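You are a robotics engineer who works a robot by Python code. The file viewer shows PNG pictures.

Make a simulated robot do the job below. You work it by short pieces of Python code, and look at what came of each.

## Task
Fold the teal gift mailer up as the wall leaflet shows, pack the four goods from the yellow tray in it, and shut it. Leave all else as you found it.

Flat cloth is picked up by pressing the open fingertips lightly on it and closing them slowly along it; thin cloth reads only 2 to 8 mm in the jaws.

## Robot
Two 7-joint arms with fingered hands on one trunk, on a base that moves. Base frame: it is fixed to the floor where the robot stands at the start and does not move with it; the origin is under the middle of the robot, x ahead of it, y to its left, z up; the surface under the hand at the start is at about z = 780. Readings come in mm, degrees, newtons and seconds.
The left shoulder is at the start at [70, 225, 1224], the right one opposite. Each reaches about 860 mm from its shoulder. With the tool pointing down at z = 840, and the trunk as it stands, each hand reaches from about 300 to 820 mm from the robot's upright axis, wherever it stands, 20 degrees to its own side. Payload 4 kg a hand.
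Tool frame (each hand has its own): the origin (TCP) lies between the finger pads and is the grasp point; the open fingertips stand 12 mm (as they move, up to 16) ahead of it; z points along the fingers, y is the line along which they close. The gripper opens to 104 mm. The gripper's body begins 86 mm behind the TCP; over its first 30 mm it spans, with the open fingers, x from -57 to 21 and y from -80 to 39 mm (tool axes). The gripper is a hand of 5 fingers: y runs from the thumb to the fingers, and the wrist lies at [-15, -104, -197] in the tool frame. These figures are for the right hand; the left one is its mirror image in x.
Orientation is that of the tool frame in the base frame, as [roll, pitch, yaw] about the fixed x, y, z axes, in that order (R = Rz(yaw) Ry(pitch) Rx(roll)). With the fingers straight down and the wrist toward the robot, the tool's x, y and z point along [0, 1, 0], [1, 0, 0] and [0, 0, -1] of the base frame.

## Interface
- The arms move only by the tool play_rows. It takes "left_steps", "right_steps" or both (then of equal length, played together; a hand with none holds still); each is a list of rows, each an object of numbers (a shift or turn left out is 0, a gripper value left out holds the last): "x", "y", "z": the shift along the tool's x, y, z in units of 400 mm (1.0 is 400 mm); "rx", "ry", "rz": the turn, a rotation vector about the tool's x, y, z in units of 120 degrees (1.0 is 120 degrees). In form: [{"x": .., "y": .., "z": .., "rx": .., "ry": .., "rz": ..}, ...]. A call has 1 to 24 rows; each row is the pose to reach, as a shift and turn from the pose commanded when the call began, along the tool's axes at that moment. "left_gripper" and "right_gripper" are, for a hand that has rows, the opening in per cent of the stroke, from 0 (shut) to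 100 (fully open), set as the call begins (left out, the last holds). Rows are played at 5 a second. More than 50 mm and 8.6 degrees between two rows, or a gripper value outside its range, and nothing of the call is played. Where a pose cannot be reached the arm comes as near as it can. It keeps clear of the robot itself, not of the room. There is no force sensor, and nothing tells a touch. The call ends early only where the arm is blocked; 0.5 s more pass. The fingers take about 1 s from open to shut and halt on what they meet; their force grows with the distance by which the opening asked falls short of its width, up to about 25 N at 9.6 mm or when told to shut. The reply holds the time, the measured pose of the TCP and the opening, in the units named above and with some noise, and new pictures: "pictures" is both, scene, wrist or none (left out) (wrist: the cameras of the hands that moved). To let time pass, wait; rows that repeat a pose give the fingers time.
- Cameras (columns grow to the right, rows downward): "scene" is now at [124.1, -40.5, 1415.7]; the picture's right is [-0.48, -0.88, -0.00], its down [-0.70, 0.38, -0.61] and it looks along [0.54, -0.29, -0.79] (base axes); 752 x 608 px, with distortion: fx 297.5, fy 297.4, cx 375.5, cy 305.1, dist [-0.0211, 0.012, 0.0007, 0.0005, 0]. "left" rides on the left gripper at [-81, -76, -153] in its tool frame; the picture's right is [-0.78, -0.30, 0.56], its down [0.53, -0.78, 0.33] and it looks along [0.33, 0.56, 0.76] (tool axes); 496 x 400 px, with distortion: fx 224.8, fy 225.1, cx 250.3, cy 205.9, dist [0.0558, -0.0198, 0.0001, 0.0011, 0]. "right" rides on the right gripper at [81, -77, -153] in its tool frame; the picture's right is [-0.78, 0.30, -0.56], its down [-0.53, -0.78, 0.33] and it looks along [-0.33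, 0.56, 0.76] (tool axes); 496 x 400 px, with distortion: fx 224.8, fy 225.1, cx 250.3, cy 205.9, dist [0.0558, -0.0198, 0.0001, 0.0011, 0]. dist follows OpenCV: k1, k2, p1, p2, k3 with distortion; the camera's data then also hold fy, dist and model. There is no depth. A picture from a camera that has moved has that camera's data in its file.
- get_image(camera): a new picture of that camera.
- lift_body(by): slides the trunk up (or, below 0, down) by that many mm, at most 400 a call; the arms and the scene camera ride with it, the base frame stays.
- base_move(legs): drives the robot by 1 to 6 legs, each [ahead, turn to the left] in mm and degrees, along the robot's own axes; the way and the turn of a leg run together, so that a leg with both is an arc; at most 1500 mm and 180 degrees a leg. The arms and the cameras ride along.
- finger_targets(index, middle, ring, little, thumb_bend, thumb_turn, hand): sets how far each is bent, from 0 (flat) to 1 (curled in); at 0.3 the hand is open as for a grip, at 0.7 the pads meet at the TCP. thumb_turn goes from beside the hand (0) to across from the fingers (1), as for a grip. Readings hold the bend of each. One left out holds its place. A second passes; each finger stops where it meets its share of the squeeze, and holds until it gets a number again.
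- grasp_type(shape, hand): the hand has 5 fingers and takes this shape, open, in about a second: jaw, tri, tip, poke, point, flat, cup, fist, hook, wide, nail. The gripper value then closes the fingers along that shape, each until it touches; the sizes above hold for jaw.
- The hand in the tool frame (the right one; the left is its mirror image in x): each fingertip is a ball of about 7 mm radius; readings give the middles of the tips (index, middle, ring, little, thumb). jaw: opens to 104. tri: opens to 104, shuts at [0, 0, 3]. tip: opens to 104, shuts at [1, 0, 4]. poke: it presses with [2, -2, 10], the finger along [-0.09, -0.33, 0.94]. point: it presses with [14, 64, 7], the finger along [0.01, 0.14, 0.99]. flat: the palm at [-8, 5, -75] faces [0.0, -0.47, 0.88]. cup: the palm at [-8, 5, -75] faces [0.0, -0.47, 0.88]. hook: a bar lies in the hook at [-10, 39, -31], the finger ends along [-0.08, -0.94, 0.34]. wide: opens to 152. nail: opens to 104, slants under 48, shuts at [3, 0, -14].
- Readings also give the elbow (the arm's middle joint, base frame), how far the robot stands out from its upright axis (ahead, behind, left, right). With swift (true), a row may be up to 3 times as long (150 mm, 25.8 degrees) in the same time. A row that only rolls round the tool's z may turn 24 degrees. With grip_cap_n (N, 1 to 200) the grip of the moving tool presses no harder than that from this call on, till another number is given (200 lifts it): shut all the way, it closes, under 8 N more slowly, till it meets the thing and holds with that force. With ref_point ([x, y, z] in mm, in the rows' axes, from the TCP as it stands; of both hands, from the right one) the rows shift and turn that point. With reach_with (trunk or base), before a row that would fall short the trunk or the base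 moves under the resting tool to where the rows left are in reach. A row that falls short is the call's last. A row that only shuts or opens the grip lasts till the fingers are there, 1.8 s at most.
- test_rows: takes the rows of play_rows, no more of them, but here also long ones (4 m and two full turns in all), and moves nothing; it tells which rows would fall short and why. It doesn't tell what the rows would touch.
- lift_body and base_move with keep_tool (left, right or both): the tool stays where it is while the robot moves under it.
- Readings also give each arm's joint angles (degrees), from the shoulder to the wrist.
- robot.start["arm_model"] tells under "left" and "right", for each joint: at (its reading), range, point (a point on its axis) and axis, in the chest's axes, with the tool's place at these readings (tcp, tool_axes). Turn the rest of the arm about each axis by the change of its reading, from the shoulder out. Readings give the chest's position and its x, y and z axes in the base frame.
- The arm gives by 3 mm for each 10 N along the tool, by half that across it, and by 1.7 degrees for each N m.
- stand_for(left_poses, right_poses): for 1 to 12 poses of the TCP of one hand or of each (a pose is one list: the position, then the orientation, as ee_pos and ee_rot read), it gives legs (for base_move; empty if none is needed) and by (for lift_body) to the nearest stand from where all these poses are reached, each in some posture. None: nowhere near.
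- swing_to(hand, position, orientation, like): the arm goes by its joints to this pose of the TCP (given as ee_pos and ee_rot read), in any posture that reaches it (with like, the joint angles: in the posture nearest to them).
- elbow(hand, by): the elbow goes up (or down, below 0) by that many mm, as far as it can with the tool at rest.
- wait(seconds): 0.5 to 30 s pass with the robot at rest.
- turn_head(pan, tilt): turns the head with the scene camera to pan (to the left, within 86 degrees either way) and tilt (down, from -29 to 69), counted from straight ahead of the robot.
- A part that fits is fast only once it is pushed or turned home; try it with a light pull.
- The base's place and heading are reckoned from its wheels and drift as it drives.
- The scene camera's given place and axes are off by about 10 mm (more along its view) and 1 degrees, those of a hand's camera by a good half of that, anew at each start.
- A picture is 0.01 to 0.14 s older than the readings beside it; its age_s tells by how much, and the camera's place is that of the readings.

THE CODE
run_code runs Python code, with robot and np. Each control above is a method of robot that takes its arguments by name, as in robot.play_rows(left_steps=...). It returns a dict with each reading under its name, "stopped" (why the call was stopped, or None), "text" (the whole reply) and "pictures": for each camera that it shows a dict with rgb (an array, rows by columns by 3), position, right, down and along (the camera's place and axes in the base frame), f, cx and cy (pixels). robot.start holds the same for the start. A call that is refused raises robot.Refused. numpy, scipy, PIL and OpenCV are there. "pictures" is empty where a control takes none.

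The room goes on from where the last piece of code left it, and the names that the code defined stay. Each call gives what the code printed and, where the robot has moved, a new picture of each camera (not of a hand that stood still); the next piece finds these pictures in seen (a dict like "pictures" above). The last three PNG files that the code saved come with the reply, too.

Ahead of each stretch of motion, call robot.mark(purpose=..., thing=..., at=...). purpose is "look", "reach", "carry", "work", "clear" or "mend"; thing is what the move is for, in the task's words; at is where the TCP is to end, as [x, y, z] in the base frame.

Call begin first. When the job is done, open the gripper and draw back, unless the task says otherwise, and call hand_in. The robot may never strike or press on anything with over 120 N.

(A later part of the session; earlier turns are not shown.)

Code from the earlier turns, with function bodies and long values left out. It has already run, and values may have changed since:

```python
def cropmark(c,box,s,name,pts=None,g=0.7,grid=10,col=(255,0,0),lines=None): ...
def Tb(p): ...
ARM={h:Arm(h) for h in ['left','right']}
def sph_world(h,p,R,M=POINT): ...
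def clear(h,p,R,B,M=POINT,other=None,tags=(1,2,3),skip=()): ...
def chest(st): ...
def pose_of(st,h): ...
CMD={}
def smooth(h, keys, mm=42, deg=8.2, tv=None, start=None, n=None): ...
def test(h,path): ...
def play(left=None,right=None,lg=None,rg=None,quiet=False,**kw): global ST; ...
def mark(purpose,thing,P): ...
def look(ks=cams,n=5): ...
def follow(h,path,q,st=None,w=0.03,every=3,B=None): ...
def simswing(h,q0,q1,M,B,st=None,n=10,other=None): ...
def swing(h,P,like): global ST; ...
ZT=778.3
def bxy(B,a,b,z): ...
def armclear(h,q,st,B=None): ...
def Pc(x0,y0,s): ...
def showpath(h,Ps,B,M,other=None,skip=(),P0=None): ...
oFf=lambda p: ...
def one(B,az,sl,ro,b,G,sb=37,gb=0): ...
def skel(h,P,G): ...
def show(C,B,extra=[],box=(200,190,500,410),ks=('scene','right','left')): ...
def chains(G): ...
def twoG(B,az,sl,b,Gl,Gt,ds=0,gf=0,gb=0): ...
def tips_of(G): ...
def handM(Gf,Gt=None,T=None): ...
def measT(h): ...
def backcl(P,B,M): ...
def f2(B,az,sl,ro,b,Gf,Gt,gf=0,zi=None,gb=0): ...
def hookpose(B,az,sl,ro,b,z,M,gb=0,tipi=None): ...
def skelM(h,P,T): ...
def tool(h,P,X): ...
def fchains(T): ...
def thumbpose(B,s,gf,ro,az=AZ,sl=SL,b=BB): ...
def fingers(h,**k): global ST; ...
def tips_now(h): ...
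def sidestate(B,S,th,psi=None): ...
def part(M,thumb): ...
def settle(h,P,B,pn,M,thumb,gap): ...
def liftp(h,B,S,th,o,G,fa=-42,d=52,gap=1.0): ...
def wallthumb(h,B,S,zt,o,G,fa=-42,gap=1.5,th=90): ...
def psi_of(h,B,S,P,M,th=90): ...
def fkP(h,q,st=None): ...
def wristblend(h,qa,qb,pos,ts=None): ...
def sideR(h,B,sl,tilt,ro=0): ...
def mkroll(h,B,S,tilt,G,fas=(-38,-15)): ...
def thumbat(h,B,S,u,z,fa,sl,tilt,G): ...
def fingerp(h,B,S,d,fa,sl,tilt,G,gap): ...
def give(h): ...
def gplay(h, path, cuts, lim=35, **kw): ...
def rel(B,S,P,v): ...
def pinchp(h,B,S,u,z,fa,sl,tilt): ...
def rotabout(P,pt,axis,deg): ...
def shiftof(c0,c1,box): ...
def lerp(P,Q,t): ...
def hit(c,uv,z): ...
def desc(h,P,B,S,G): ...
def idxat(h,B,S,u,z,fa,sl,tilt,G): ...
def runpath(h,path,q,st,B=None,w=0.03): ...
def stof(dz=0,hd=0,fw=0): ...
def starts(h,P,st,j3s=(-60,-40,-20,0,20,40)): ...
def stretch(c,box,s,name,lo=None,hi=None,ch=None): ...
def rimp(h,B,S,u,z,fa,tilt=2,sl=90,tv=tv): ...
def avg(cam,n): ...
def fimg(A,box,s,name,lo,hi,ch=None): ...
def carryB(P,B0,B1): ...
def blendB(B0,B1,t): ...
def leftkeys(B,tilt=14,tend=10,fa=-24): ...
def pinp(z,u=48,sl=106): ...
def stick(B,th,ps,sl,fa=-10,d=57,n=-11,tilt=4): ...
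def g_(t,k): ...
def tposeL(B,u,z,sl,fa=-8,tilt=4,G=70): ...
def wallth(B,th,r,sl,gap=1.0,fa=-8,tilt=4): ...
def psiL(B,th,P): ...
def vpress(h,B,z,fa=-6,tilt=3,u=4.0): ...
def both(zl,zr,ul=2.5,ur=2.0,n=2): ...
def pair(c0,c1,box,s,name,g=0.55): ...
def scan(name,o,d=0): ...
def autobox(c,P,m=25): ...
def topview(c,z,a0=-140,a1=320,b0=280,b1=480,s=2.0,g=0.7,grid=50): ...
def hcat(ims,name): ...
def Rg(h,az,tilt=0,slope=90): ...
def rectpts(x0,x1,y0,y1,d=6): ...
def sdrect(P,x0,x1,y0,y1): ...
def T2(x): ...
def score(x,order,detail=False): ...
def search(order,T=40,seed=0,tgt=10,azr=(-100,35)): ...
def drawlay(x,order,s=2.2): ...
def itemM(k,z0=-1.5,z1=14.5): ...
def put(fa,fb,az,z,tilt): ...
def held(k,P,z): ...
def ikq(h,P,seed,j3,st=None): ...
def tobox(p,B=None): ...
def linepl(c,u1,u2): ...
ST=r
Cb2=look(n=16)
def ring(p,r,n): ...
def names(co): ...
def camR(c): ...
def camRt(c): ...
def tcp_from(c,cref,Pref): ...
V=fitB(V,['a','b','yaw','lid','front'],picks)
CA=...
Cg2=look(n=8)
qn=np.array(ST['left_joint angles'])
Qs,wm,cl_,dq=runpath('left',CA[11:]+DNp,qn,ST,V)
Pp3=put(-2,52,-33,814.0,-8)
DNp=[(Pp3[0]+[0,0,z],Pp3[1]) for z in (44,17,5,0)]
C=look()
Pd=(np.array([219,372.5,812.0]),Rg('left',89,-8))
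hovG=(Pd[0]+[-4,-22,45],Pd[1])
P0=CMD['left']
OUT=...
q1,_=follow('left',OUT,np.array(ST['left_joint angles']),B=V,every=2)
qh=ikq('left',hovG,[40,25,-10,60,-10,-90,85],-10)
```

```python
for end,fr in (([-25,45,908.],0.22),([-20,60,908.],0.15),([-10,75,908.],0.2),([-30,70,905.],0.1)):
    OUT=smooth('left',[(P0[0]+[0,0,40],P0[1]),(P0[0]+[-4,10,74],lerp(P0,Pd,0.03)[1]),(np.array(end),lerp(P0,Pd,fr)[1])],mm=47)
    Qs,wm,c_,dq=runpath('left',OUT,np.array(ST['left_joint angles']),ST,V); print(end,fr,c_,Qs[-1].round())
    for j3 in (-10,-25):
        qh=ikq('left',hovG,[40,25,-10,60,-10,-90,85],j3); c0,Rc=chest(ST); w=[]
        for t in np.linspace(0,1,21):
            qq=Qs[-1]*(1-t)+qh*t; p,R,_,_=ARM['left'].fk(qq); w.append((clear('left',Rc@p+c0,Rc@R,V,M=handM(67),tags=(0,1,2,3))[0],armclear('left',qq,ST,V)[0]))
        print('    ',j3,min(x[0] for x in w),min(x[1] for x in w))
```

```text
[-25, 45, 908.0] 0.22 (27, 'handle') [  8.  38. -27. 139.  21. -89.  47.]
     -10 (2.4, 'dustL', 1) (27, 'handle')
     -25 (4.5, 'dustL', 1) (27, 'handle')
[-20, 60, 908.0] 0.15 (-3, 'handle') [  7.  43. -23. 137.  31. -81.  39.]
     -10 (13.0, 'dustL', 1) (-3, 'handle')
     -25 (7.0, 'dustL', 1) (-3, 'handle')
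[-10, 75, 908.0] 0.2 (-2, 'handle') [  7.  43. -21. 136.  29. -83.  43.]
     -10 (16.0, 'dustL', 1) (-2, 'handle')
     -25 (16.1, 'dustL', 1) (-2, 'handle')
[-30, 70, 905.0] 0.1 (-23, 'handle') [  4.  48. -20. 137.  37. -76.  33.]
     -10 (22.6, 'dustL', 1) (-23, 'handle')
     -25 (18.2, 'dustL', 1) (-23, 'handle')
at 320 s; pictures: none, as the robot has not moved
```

```python
OUT=smooth('left',[(P0[0]+[0,0,40],P0[1]),(P0[0]+[-3,8,74],lerp(P0,Pd,0.04)[1]),(P0[0]+[-8,50,95],lerp(P0,Pd,0.24)[1]),(np.array([14,100,908.]),lerp(P0,Pd,0.46)[1])],mm=47)
showpath('left',OUT,V,handM(67))
Qs,wm,c_,dq=runpath('left',OUT,np.array(ST['left_joint angles']),ST,V); print(c_,Qs.round())
qh=ikq('left',hovG,[40,25,-10,60,-10,-90,85],-10)
simswing('left',Qs[-1],qh,handM(67),V)
```

```text
0 [ 15. -35. 844.] d 30 0.0 [(13.4, 'lid', 1), (16.3, 'back', 1)]
   1 [ 12. -28. 886.] d 43 4.2 [(19.1, 'lid', 1), (25.2, 'dustL', 1)]
   2 [ 10. -16. 899.] d 17 7.5 [(23.0, 'lid', 1), (27.3, 'dustL', 1)]
   3 [  8.  -4. 906.] d 15 7.5 [(26.9, 'dustL', 1), (27.0, 'lid', 1)]
   4 [  7.  11. 909.] d 15 7.5 [(28.2, 'dustL', 1), (28.5, 'lid', 1)]
   5 [  7.  30. 909.] d 19 7.5 [(28.3, 'dustL', 1), (38.8, 'lid', 1)]
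   6 [  9.  53. 909.] d 23 7.5 [(27.9, 'dustL', 1), (46.8, 'outL', 0)]
   7 [ 12.  79. 908.] d 27 7.5 [(33.3, 'dustL', 1), (58.0, 'outL', 0)]
   8 [ 14. 100. 908.] d 21 5.3 [(40.2, 'dustL', 1), (70.0, 'outL', 0)]
(38, 'handle') [[  15.   28.  -35.  119.   30.  -74.   19.]
 [  17.   29.  -33.  125.   30.  -81.   26.]
 [  17.   29.  -33.  128.   26.  -85.   34.]
 [  17.   30.  -33.  131.   21.  -89.   41.]
 [  16.   30.  -32.  132.   18.  -92.   47.]
 [  15.   31.  -32.  133.   14.  -95.   53.]
 [  14.   33.  -30.  134.   12.  -97.   58.]
 [  13.   34.  -28.  134.   10.  -99.   63.]
 [  12.   36.  -26.  134.   10. -100.   66.]]
  0.0 [ 14. 100. 908.] (40.2, 'dustL', 1) (38, 'handle')
  0.1 [ 53. 127. 904.] (48.3, 'dustL', 1) (44, 'handle')
  0.2 [ 88. 156. 901.] (42.9, 'tuck', 3) (50, 'handle')
  0.3 [118. 185. 898.] (42.1, 'tuck', 3) (59, 'handle')
  0.4 [144. 215. 895.] (71.9, 'tuck', 3) (68, 'handle')
  0.5 [166. 244. 892.] (85.3, 'dustL', 2) (80, 'handle')
  0.6 [183. 271. 887.] (93.9, 'dustL', 2) (92, 'handle')
  0.7 [196. 296. 882.] (82.5, 'wall', 1) (103, 'dustL')
  0.8 [205. 318. 875.] (62.0, 'wall', 1) (110, 'dustL')
  0.9 [211. 336. 867.] (44.1, 'wall', 1) (116, 'dustL')
  1.0 [215. 350. 857.] (30.5, 'wall', 1) (119, 'dustL')
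at 320 s; pictures: none, as the robot has not moved
```

```python
mark('reach','green melon bottle (goods)',Pd)
play(left=OUT)
swing('left',hovG,qh)
Cg=look(n=14)
cropmark(Cg['left'],(170,80,440,330),4,'l.png',grid=0,g=0.6)
hcat([topview(c,800,a0=130,a1=310,b0=285,b1=455,s=3.0,grid=20) for c in (Cb2['left'],Cg2['left'],Cg['left'])],'r.png')
cropmark(Cg['scene'],(265,200,450,385),5,'s.png',grid=0,g=0.6)
```

```text
stopped: None t 322.0 chest z 1222.3
  left tcp [ 12.4  99.6 907.8] off [-1.6 -0.4 -0.2] 0.5 deg w 51.0 idx [ 45.2 107.6 905.2] thumb [-18.6  84.3 904.3] elbow [-303.  256.  933.] 
     q [7.4, 27.3, -19.1, 133.8, 4.9, -100.9, 56.5] bend [0.5, 0.5, 0.5, 0.5, 0.51, 1.0]
stopped: None t 324.6 chest z 1222.2
  left tcp [215.3 349.1 857.5] off [ 0.3 -1.4  0.5] 0.2 deg w 51.0 idx [222.6 382.  854.8] thumb [215.4 314.6 854. ] elbow [-136.  228. 1009.] 
     q [42.3, 21.1, -8.9, 60.0, -14.3, -90.5, 85.3] bend [0.5, 0.5, 0.5, 0.5, 0.51, 1.0]
at 325 s; pictures: scene, left, l.png, r.png, s.png
```

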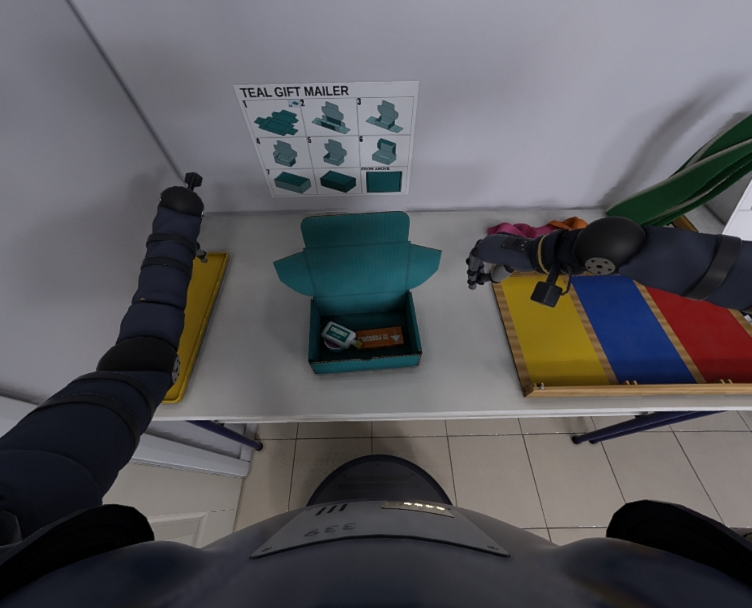

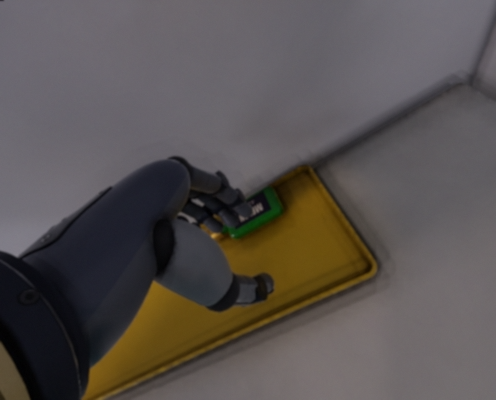

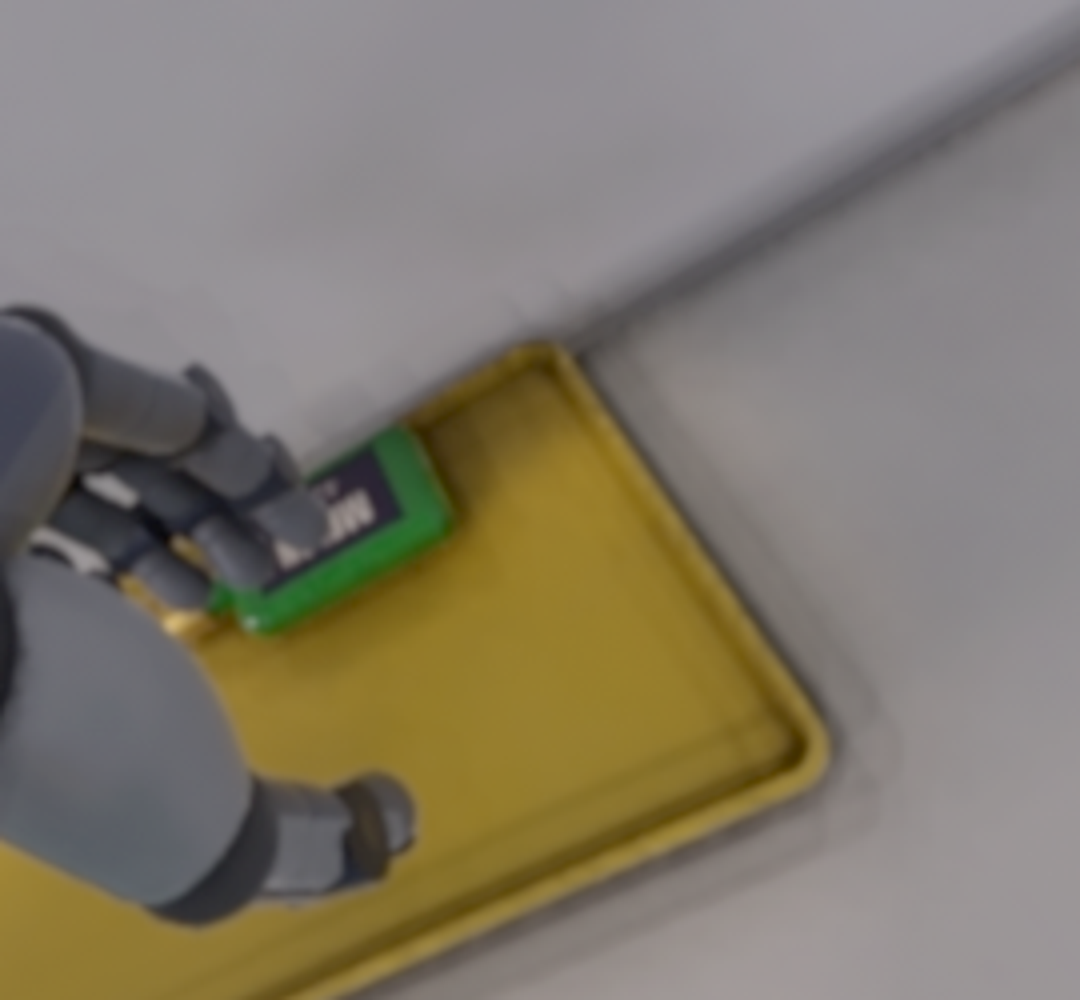

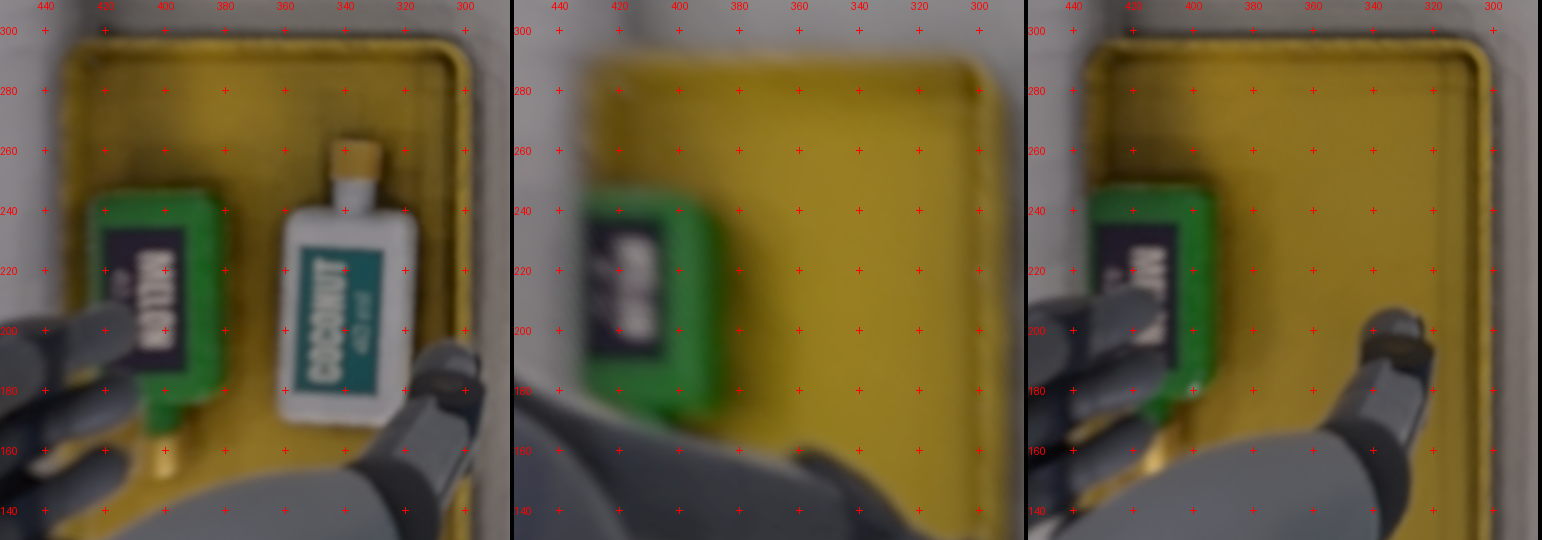

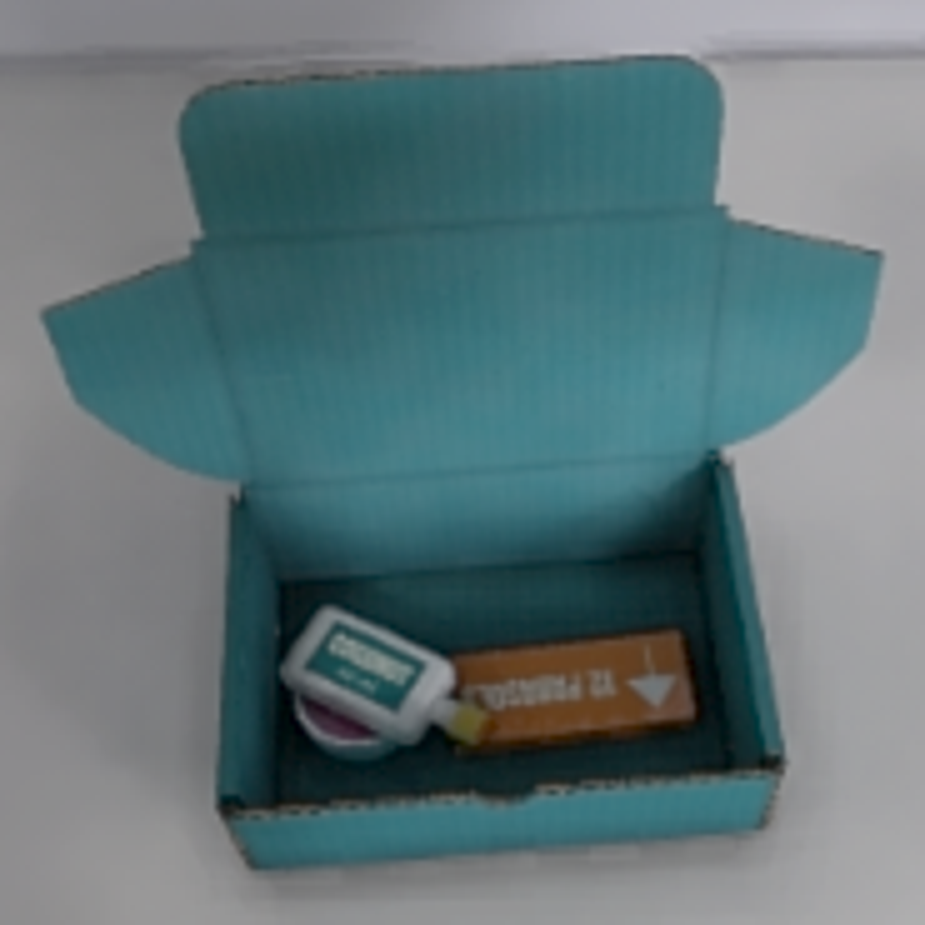

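```python
Pd=(np.array([219,376,808.5]),Rg('left',89,-8,86))
print(clear('left',*Pd,V,M=handM(67),tags=(0,1,2,3)))
DN=[(Pd[0]+[-1,-12,28],lerp(hovG,Pd,0.6)[1]),(Pd[0]+[0,-2,11],Pd[1]),(Pd[0]+[0,0,3],Pd[1]),Pd]
play(left=DN); print(give('left'),ST['left_fingertips'],ST['chest axes'][2])
C=look(n=8)
cropmark(C['left'],(150,100,420,330),4,'l.png',grid=0,g=0.6)
```

```text
[(7.4, 'wall', 1), (14.2, 'tray', 0), (17.9, 'table', 0)]
stopped: None t 325.7 chest z 1223.4
  left tcp [219.  375.  812.1] off [-0.  -1.   3.6] 0.2 deg w 51.2 idx [226.3 408.  811.9] thumb [219.  340.8 806.1] elbow [-130.  223. 1008.] 
     q [43.1, 20.8, -11.0, 48.5, -18.1, -80.1, 89.6] bend [0.5, 0.51, 0.5, 0.5, 0.51, 1.0]
13.573426062825677 [[-6.2, 33.1, 3.5], [11.0, 32.7, 4.0], [28.0, 33.2, 1.2], [43.8, 36.1, -13.4], [-0.2, -34.5, 3.6]] [-0.001, -0.0003, 1.0]
at 326 s; pictures: scene, left, l.png
```

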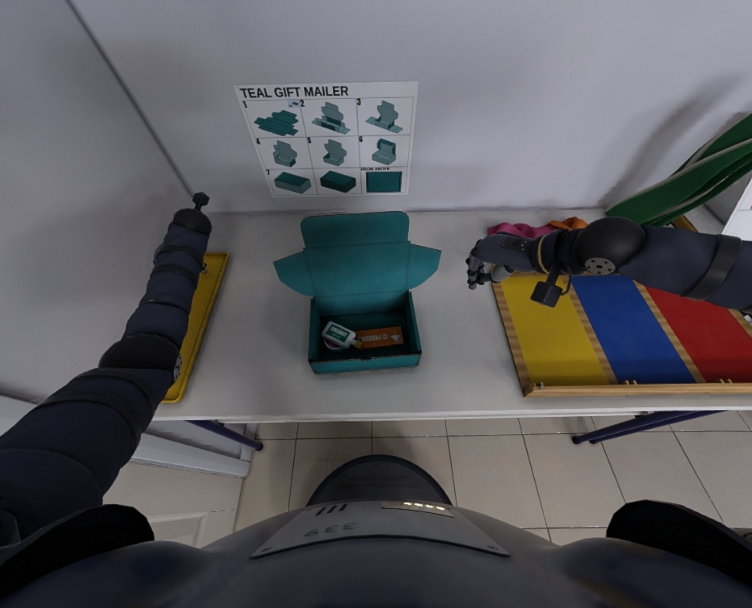

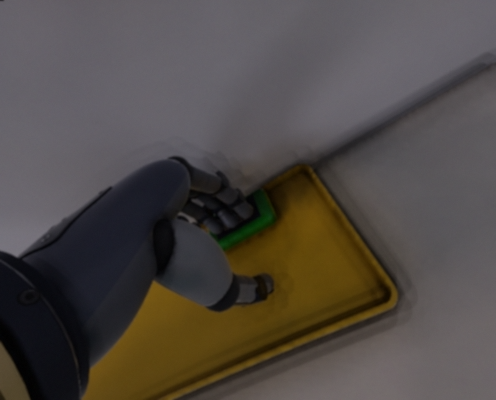

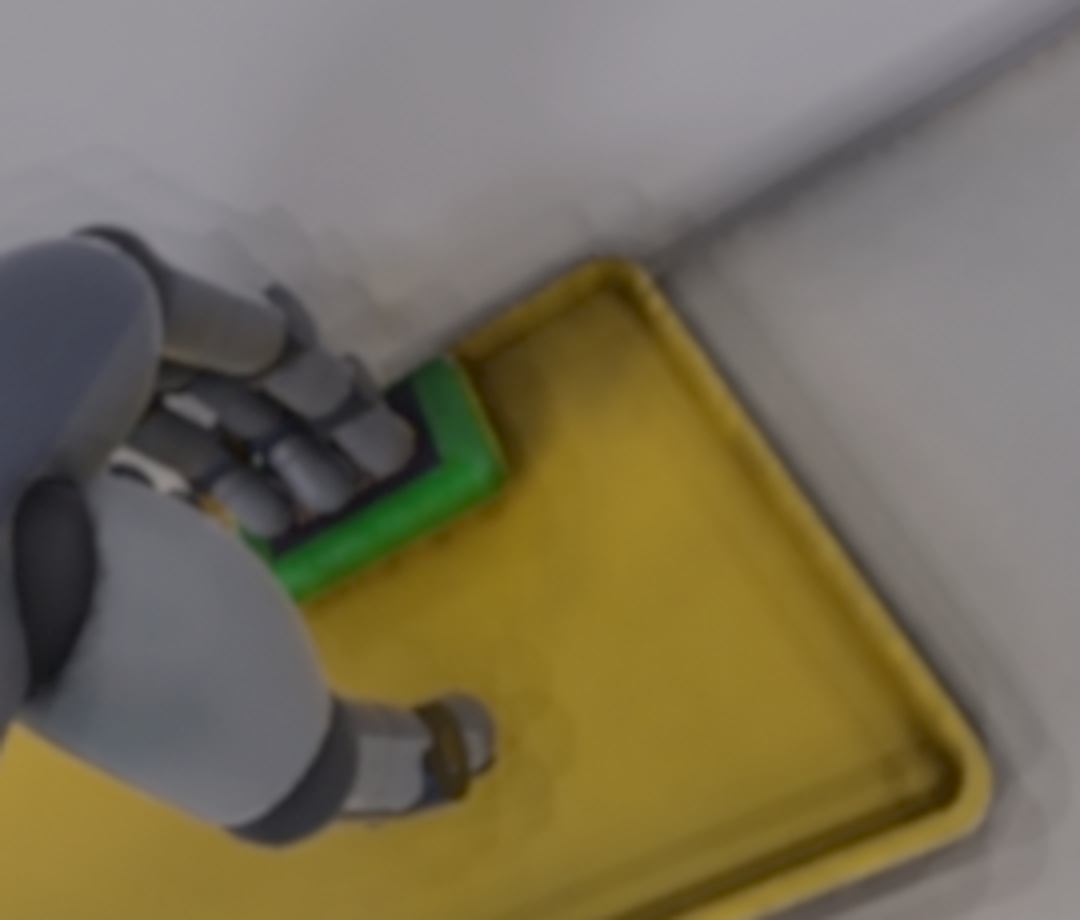

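```python
mark('work','green melon bottle (goods)',(Pd[0]+[0,-46,0],Pd[1]))
play(left=[(Pd[0]+[0,-8,1.6],Pd[1]),(Pd[0]+[0,-20,1.6],Pd[1])]); print(give('left'),ST['left_fingertips'],ST['chest axes'][2])
C1_=look(n=8)
hcat([topview(c,801,a0=130,a1=310,b0=275,b1=455,s=3.0,grid=20) for c in (C['left'],C1_['left'])],'r.png')
```

```text
stopped: None t 326.5 chest z 1224.3
  left tcp [219.1 356.5 811.3] off [0.1 0.5 1.2] 0.4 deg w 51.4 idx [226.4 389.6 811.2] thumb [219.1 322.3 805.2] elbow [-136.  217. 1005.] 
     q [42.1, 19.4, -11.5, 51.2, -19.0, -82.6, 90.6] bend [0.5, 0.49, 0.5, 0.5, 0.51, 1.0]
5.633090757271439 [[-6.2, 33.1, 3.5], [10.5, 34.3, 3.6], [28.0, 33.2, 1.2], [43.8, 36.1, -13.4], [-0.2, -34.5, 3.6]] [-0.0003, -0.0004, 1.0]
at 326 s; pictures: scene, left, r.png
```

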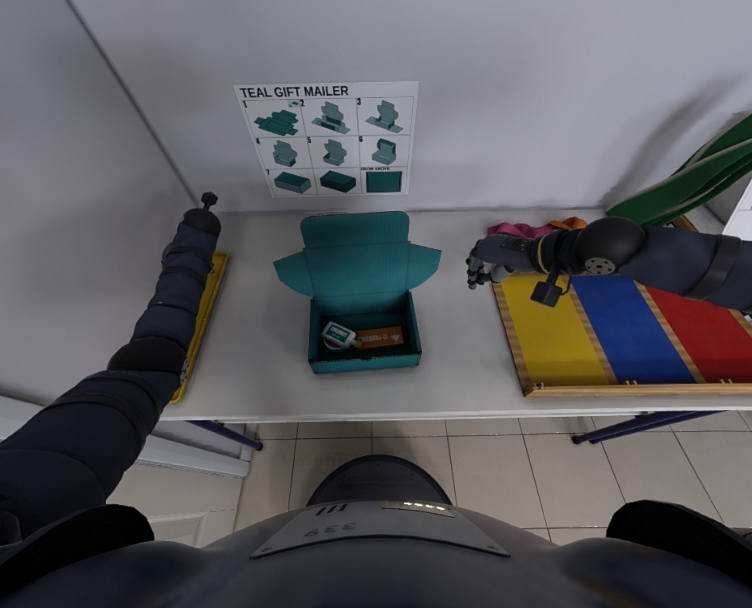

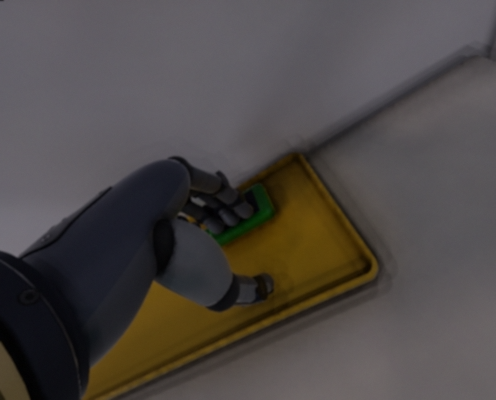

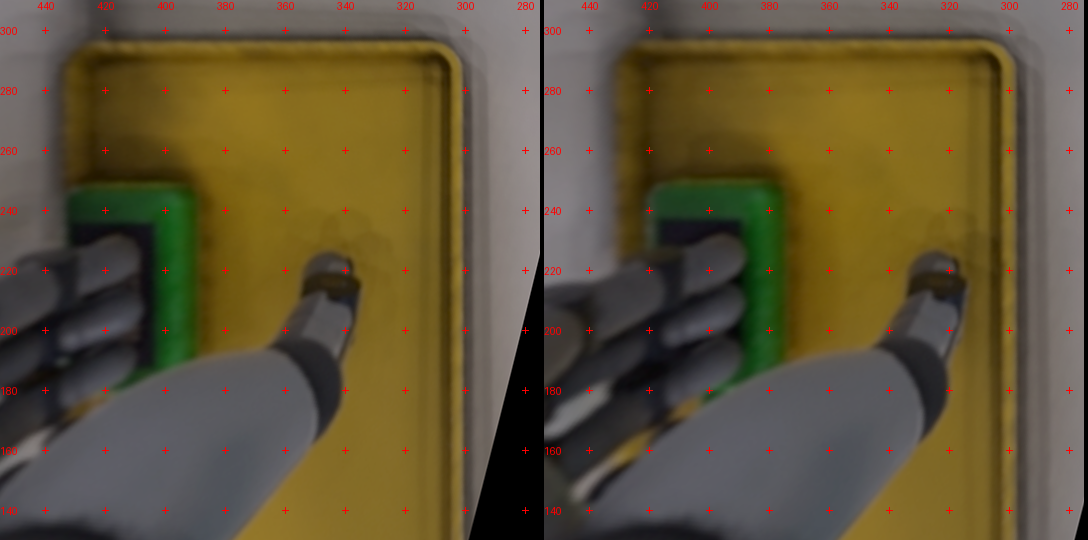

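```python
play(left=[(Pd[0]+[0,-27,0.3],Pd[1]),(Pd[0]+[0,-38,0.3],Pd[1]),(Pd[0]+[0,-47,0.3],Pd[1])]); print(give('left'),ST['left_fingertips'],ST['chest axes'][2])
C2_=look(n=8)
hcat([topview(c,801,a0=130,a1=310,b0=275,b1=455,s=3.0,grid=20) for c in (C1_['left'],C2_['left'])],'r.png')
```

```text
stopped: None t 327.5 chest z 1224.4
  left tcp [218.6 330.1 812.1] off [-0.4  1.1  3.3] 0.4 deg w 50.7 idx [225.9 363.1 812. ] thumb [218.6 295.9 806. ] elbow [-136.  204.  998.] 
     q [41.3, 17.2, -12.2, 53.3, -20.4, -85.0, 91.9] bend [0.5, 0.51, 0.5, 0.5, 0.51, 1.0]
13.889898676955479 [[-6.2, 33.1, 3.5], [10.8, 32.0, 4.1], [28.0, 33.2, 1.2], [43.8, 36.1, -13.4], [-0.2, -34.5, 3.6]] [-0.0007, -0.0004, 1.0]
at 328 s; pictures: scene, left, r.png
```

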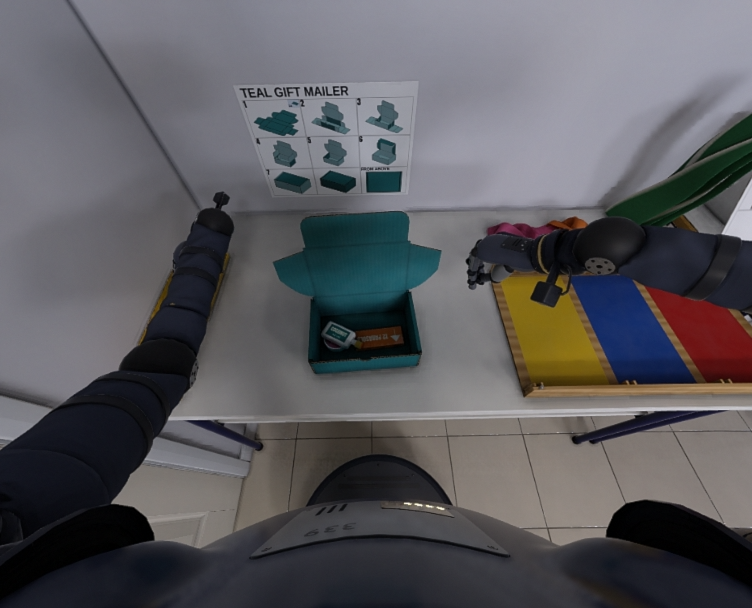

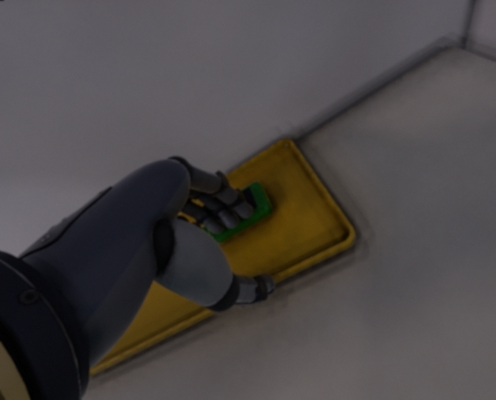

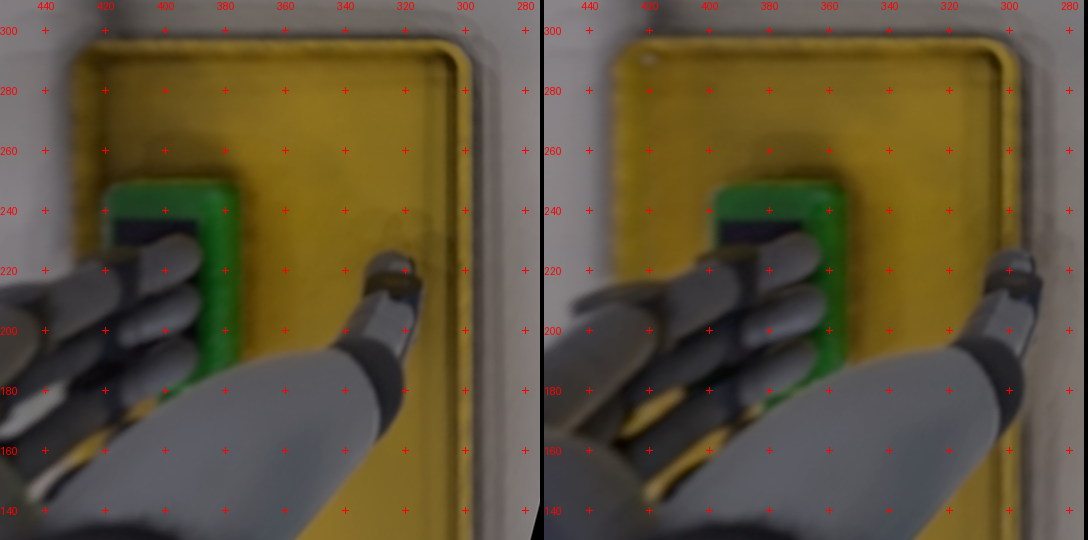

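```python
Pgg=(np.array([220,378.3,797.5]),Rg('left',89.5,-8,89))
print(clear('left',*Pgg,V,M=handM(66),tags=(0,1,2,3)))
P0=CMD['left']
DN=[(P0[0]+[0,3,9],P0[1]),(np.array([219.5,356,820.]),lerp(P0,Pgg,0.5)[1]),(Pgg[0]+[0,-1,18],Pgg[1]),(Pgg[0]+[0,0,7],Pgg[1]),Pgg]
mark('reach','green melon bottle (goods)',Pgg)
play(left=DN); print(give('left'),ST['left_fingertips'],ST['chest axes'][2])
if give('left')<12:
    play(left=[CMD['left']],lg=18); print(give('left'),ST['left_fingertips'])
C=look(n=10)
cropmark(C['left'],(150,100,420,330),4,'l.png',grid=0,g=0.6)
hcat([topview(c,801,a0=130,a1=310,b0=275,b1=455,s=3.0,grid=20) for c in (C2_['left'],C['left'])],'r.png')
```

```text
[(3.6, 'tray', 0), (3.6, 'wall', 1), (7.3, 'table', 0)]
stopped: None t 329.0 chest z 1223.7
  left tcp [221.3 378.2 798.4] off [ 1.3 -0.1  0.9] 0.3 deg w 51.1 idx [228.3 411.3 796.3] thumb [221.6 343.8 794.3] elbow [-128.  222. 1016.] 
     q [44.1, 20.4, -8.7, 44.8, -16.6, -77.7, 88.6] bend [0.5, 0.5, 0.5, 0.5, 0.51, 1.0]
9.83756138239221 [[-6.2, 33.1, 3.5], [11.5, 32.7, 3.7], [28.0, 33.2, 1.2], [43.8, 36.1, -13.4], [-0.2, -34.5, 3.6]] [0.0002, 0.0001, 1.0]
stopped: None t 330.1 chest z 1223.6
  left tcp [221.2 377.9 798.2] off [ 1.2 -0.4  0.7] 0.3 deg w 34.8 idx [227.7 404.5 795.3] thumb [223.3 352.5 795.1] elbow [-129.  223. 1014.] 
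     q [44.1, 20.4, -8.7, 44.8, -16.6, -77.7, 88.6] bend [0.56, 0.56, 0.56, 0.59, 0.56, 1.0]
9.113708331591978 [[-5.7, 26.6, 4.2], [11.2, 25.9, 2.6], [29.0, 25.7, -0.3], [42.5, 23.8, -13.4], [-2.0, -25.5, 3.0]]
at 330 s; pictures: scene, left, l.png, r.png
```

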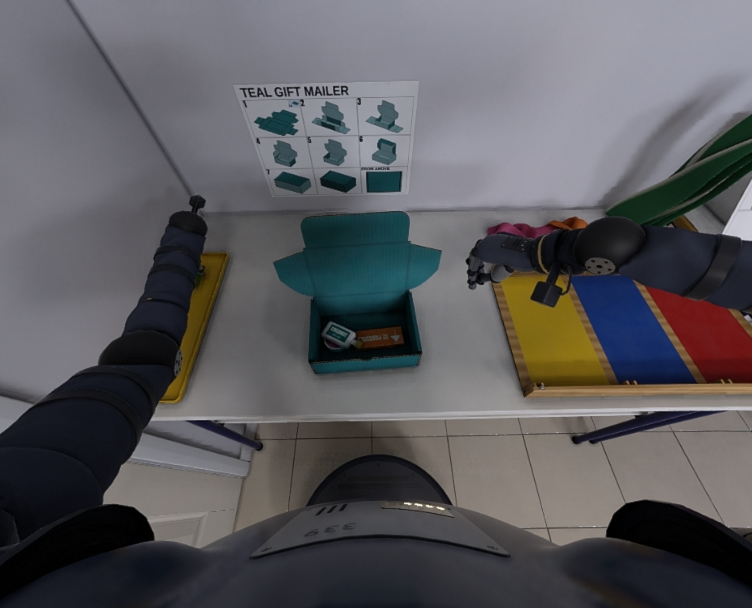

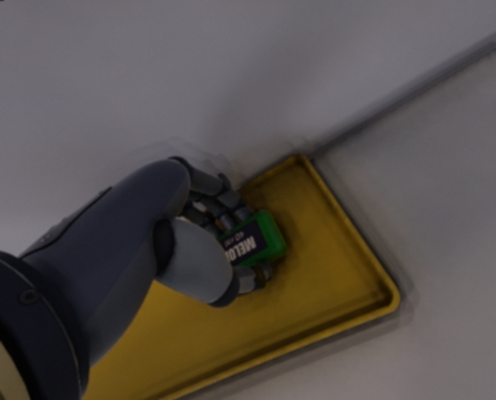

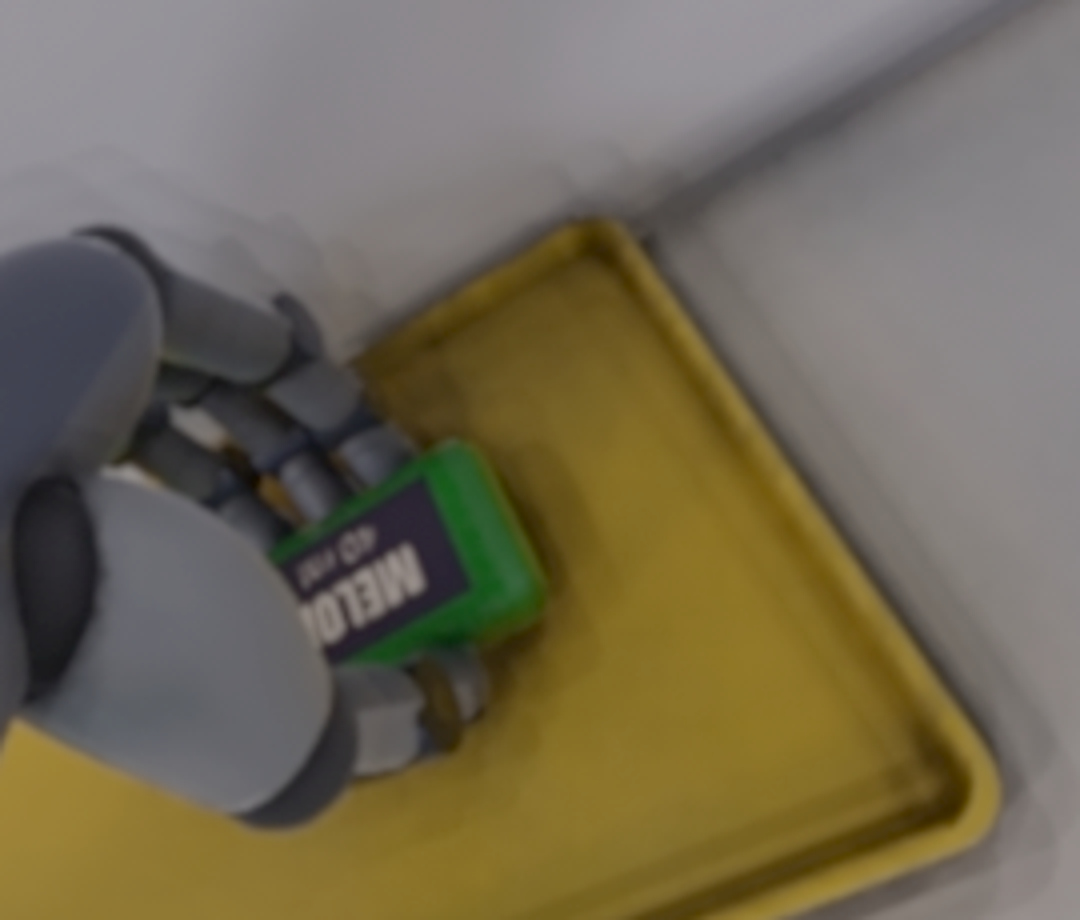

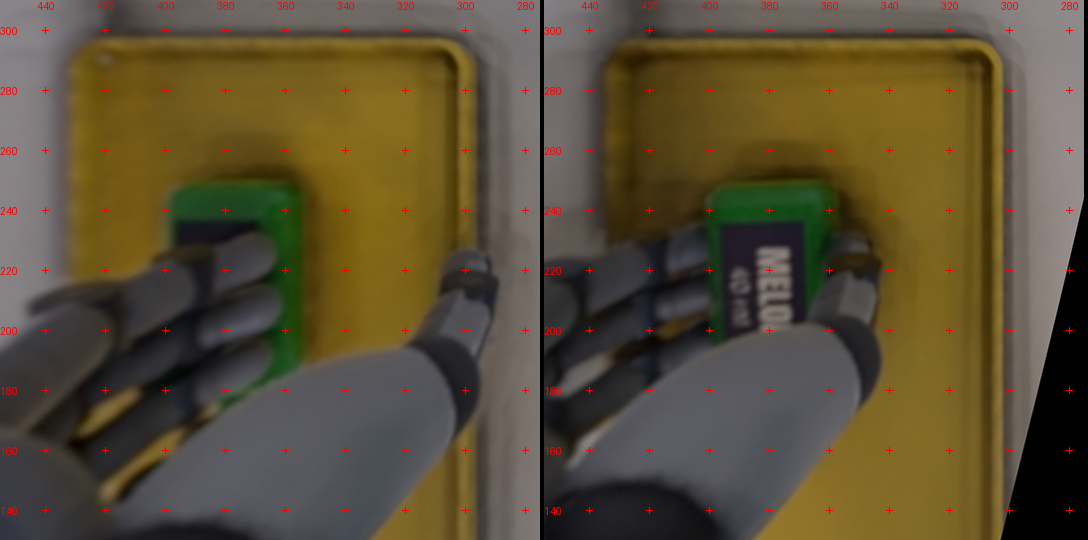

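```python
S=Pc(265,200,5)
for n,uv in (('white cap end',S(488,730)),('white shoulder far',S(455,667)),('white base far',S(330,603)),('white base near',S(280,672))):
    print(n,tobox(Tb(hit(Cg['scene'],uv,ZT+33))).round(1))
Pp4=(bxy(V,-5,-59,0)*[1,1,0]+[0,0,811.6],Rg('left',V['yaw']+0,-8,89))
Mi=np.r_[handM(54),itemM('green',-3,15)]
P0=CMD['left']; top=(Pp4[0]+[-2,3,76],Pp4[1]); st0=(P0[0]+[0,-2,9],P0[1])
CA=[st0]+smooth('left',[(P0[0]+[-4,-14,32],P0[1]),(np.array([140,295,880.]),lerp(P0,Pp4,0.17)[1]),(np.array([25,165,912.]),lerp(P0,Pp4,0.5)[1]),(np.array([0,10,915.]),lerp(P0,Pp4,0.78)[1]),(Pp4[0]+[-8,50,97],lerp(P0,Pp4,0.95)[1]),top],start=st0,mm=47)
DNp=[(Pp4[0]+[0,0,z],Pp4[1]) for z in (44,17,5,0)]
showpath('left',CA+DNp,V,Mi,other=sph_world('right',*CMD['right'],handM(14)))
q,_=follow('left',CA+DNp,np.array(ST['left_joint angles']),B=V,every=2)
print(test('left',CA+DNp))
```

```text
white cap end [-32.2   5.5  33. ]
white shoulder far [ 0.4 18.6 33. ]
white base far [39.1 75.2 33. ]
white base near [ 4.8 97.9 33. ]
   0 [220. 376. 806.] d 9 0.0 [(-0.7, 'tray', 1), (3.0, 'table', 1)]
   1 [215. 361. 833.] d 31 0.7 [(23.1, 'wall', 1), (25.7, 'tray', 1)]
   2 [189. 335. 857.] d 44 5.8 [(48.0, 'wall', 1), (48.8, 'trayR', 1)]
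   3 [156. 310. 873.] d 44 5.2 [(59.4, 'trayR', 1), (66.1, 'tray', 1)]
   4 [125. 281. 886.] d 44 6.3 [(70.4, 'trayR', 1), (78.5, 'tray', 1)]
   5 [ 93. 252. 896.] d 44 6.7 [(81.5, 'trayR', 1), (90.0, 'tray', 1)]
   6 [ 62. 222. 904.] d 44 6.7 [(87.0, 'tuck', 3), (89.1, 'dustL', 3)]
   7 [ 35. 187. 910.] d 44 7.2 [(85.1, 'tuck', 3), (85.2, 'dustL', 1)]
   8 [ 20. 146. 913.] d 44 7.6 [(67.4, 'dustL', 1), (94.2, 'outL', 1)]
   9 [ 10. 103. 914.] d 44 6.8 [(51.8, 'dustL', 1), (61.3, 'outL', 1)]
   10 [  3.  59. 915.] d 44 6.5 [(45.7, 'inL', 1), (45.7, 'rimL', 1)]
   11 [  0.  15. 915.] d 44 6.6 [(39.6, 'inL', 1), (39.6, 'rimL', 1)]
   12 [  2. -29. 914.] d 44 6.1 [(33.3, 'inL', 1), (33.3, 'rimL', 1)]
   13 [  8. -73. 911.] d 44 6.0 [(37.9, 'inL', 1), (37.9, 'rimL', 1)]
   14 [  14. -116.  903.] d 44 5.0 [(35.0, 'lid', 1), (55.8, 'front', 1)]
   15 [  17. -143.  888.] d 31 2.5 [(26.6, 'inR', 1), (26.6, 'rimR', 1)]
   16 [  19. -146.  856.] d 32 0.0 [(16.8, 'inR', 1), (19.4, 'rimR', 1)]
   17 [  19. -146.  829.] d 27 0.0 [(17.6, 'inR', 1), (22.3, 'earFR', 1)]
   18 [  19. -146.  817.] d 12 0.0 [(11.5, 'base', 1), (13.1, 'table', 1)]
   19 [  19. -146.  812.] d 5 0.0 [(6.5, 'base', 1), (8.1, 'table', 1)]
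   0 [ 44.  20.  -8.  47. -17. -79.  88.] err 0.0 elbow [-130.  223. 1013.] (85, 'torso')
   2 [ 34.  21.  -6.  73. -15. -93.  80.] err 0.0 elbow [-169.  228.  980.] (77, 'torso')
   4 [  22.   21.   -5.  100.  -12. -101.   71.] err 0.0 elbow [-228.  231.  945.] (67, 'torso')
   6 [  11.   21.   -5.  120.  -10. -106.   63.] err 0.0 elbow [-279.  228.  924.] (57, 'torso')
   8 [   6.   18.  -12.  132.  -10. -107.   56.] err 0.0 elbow [-307.  212.  912.] (47, 'torso')
   10 [   7.   13.  -23.  135.  -13. -107.   52.] err 0.0 elbow [-305.  178.  904.] (33, 'torso')
   12 [  10.    6.  -33.  130.  -15. -105.   47.] err 0.0 elbow [-288.  136.  902.] (17, 'torso')
   14 [  14.   -0.  -41.  120.  -14. -100.   46.] err 0.0 elbow [-266.   98.  907.] (6, 'torso')
   16 [ 13.   0. -45. 112. -14. -91.  49.] err 0.0 elbow [-271.  100.  906.] (6, 'torso')
   18 [ 12.   3. -46. 107. -15. -84.  53.] err 0.0 elbow [-279.  114.  903.] (10, 'torso')
   19 [ 12.   3. -47. 107. -14. -83.  54.] err 0.0 elbow [-279.  117.  903.] (11, 'torso')
every row is in reach
at 330 s; pictures: scene
```

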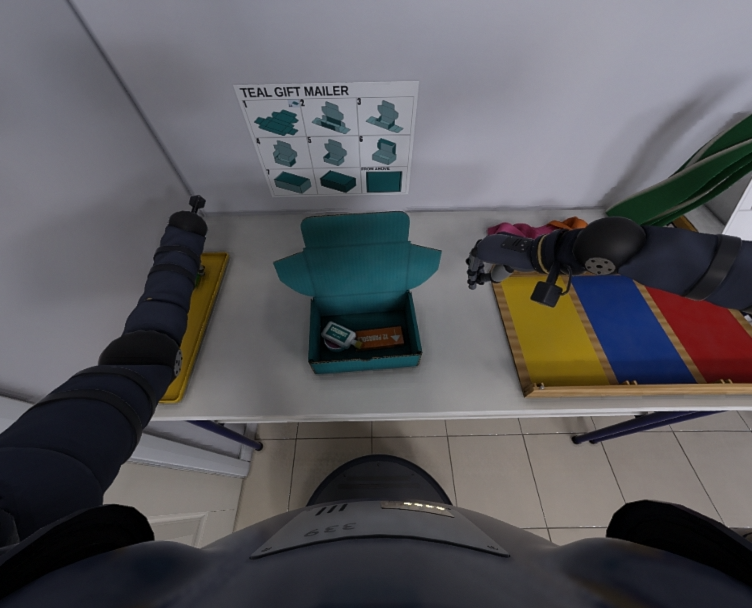

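```python
oth=sph_world('right',*CMD['right'],handM(14))
print(min(d for P in CA+DNp for d,n,t in clear('left',*P,None,M=Mi,other=oth,tags=(0,1,2,3)) if n=='other'))
mark('carry','green melon bottle (goods)',Pp4)
play(left=CA); print(ST['left_fingertips'])
C=look()
show(C,V,extra=[held('green',pose_of(ST,'left'),-2)],box=(250,190,470,400),ks=('left','right'))
```

```text
73.9
stopped: None t 333.9 chest z 1223.8
  left tcp [  16.3 -142.8  887.3] off [-0.8  0.  -0.3] 0.3 deg w 35.1 idx [  42.3 -146.9  885. ] thumb [ -10.3 -144.3  883.3] elbow [-225.  123.  922.] 
     q [21.5, 4.8, -50.0, 115.6, -7.6, -98.1, 56.0] bend [0.56, 0.56, 0.56, 0.59, 0.56, 1.0]
[[-5.2, 25.7, 3.4], [11.2, 25.9, 2.6], [26.3, 26.1, 0.0], [43.0, 24.3, -12.2], [0.6, -26.7, 3.5]]
at 334 s; pictures: scene, left, r.png, l.png
```

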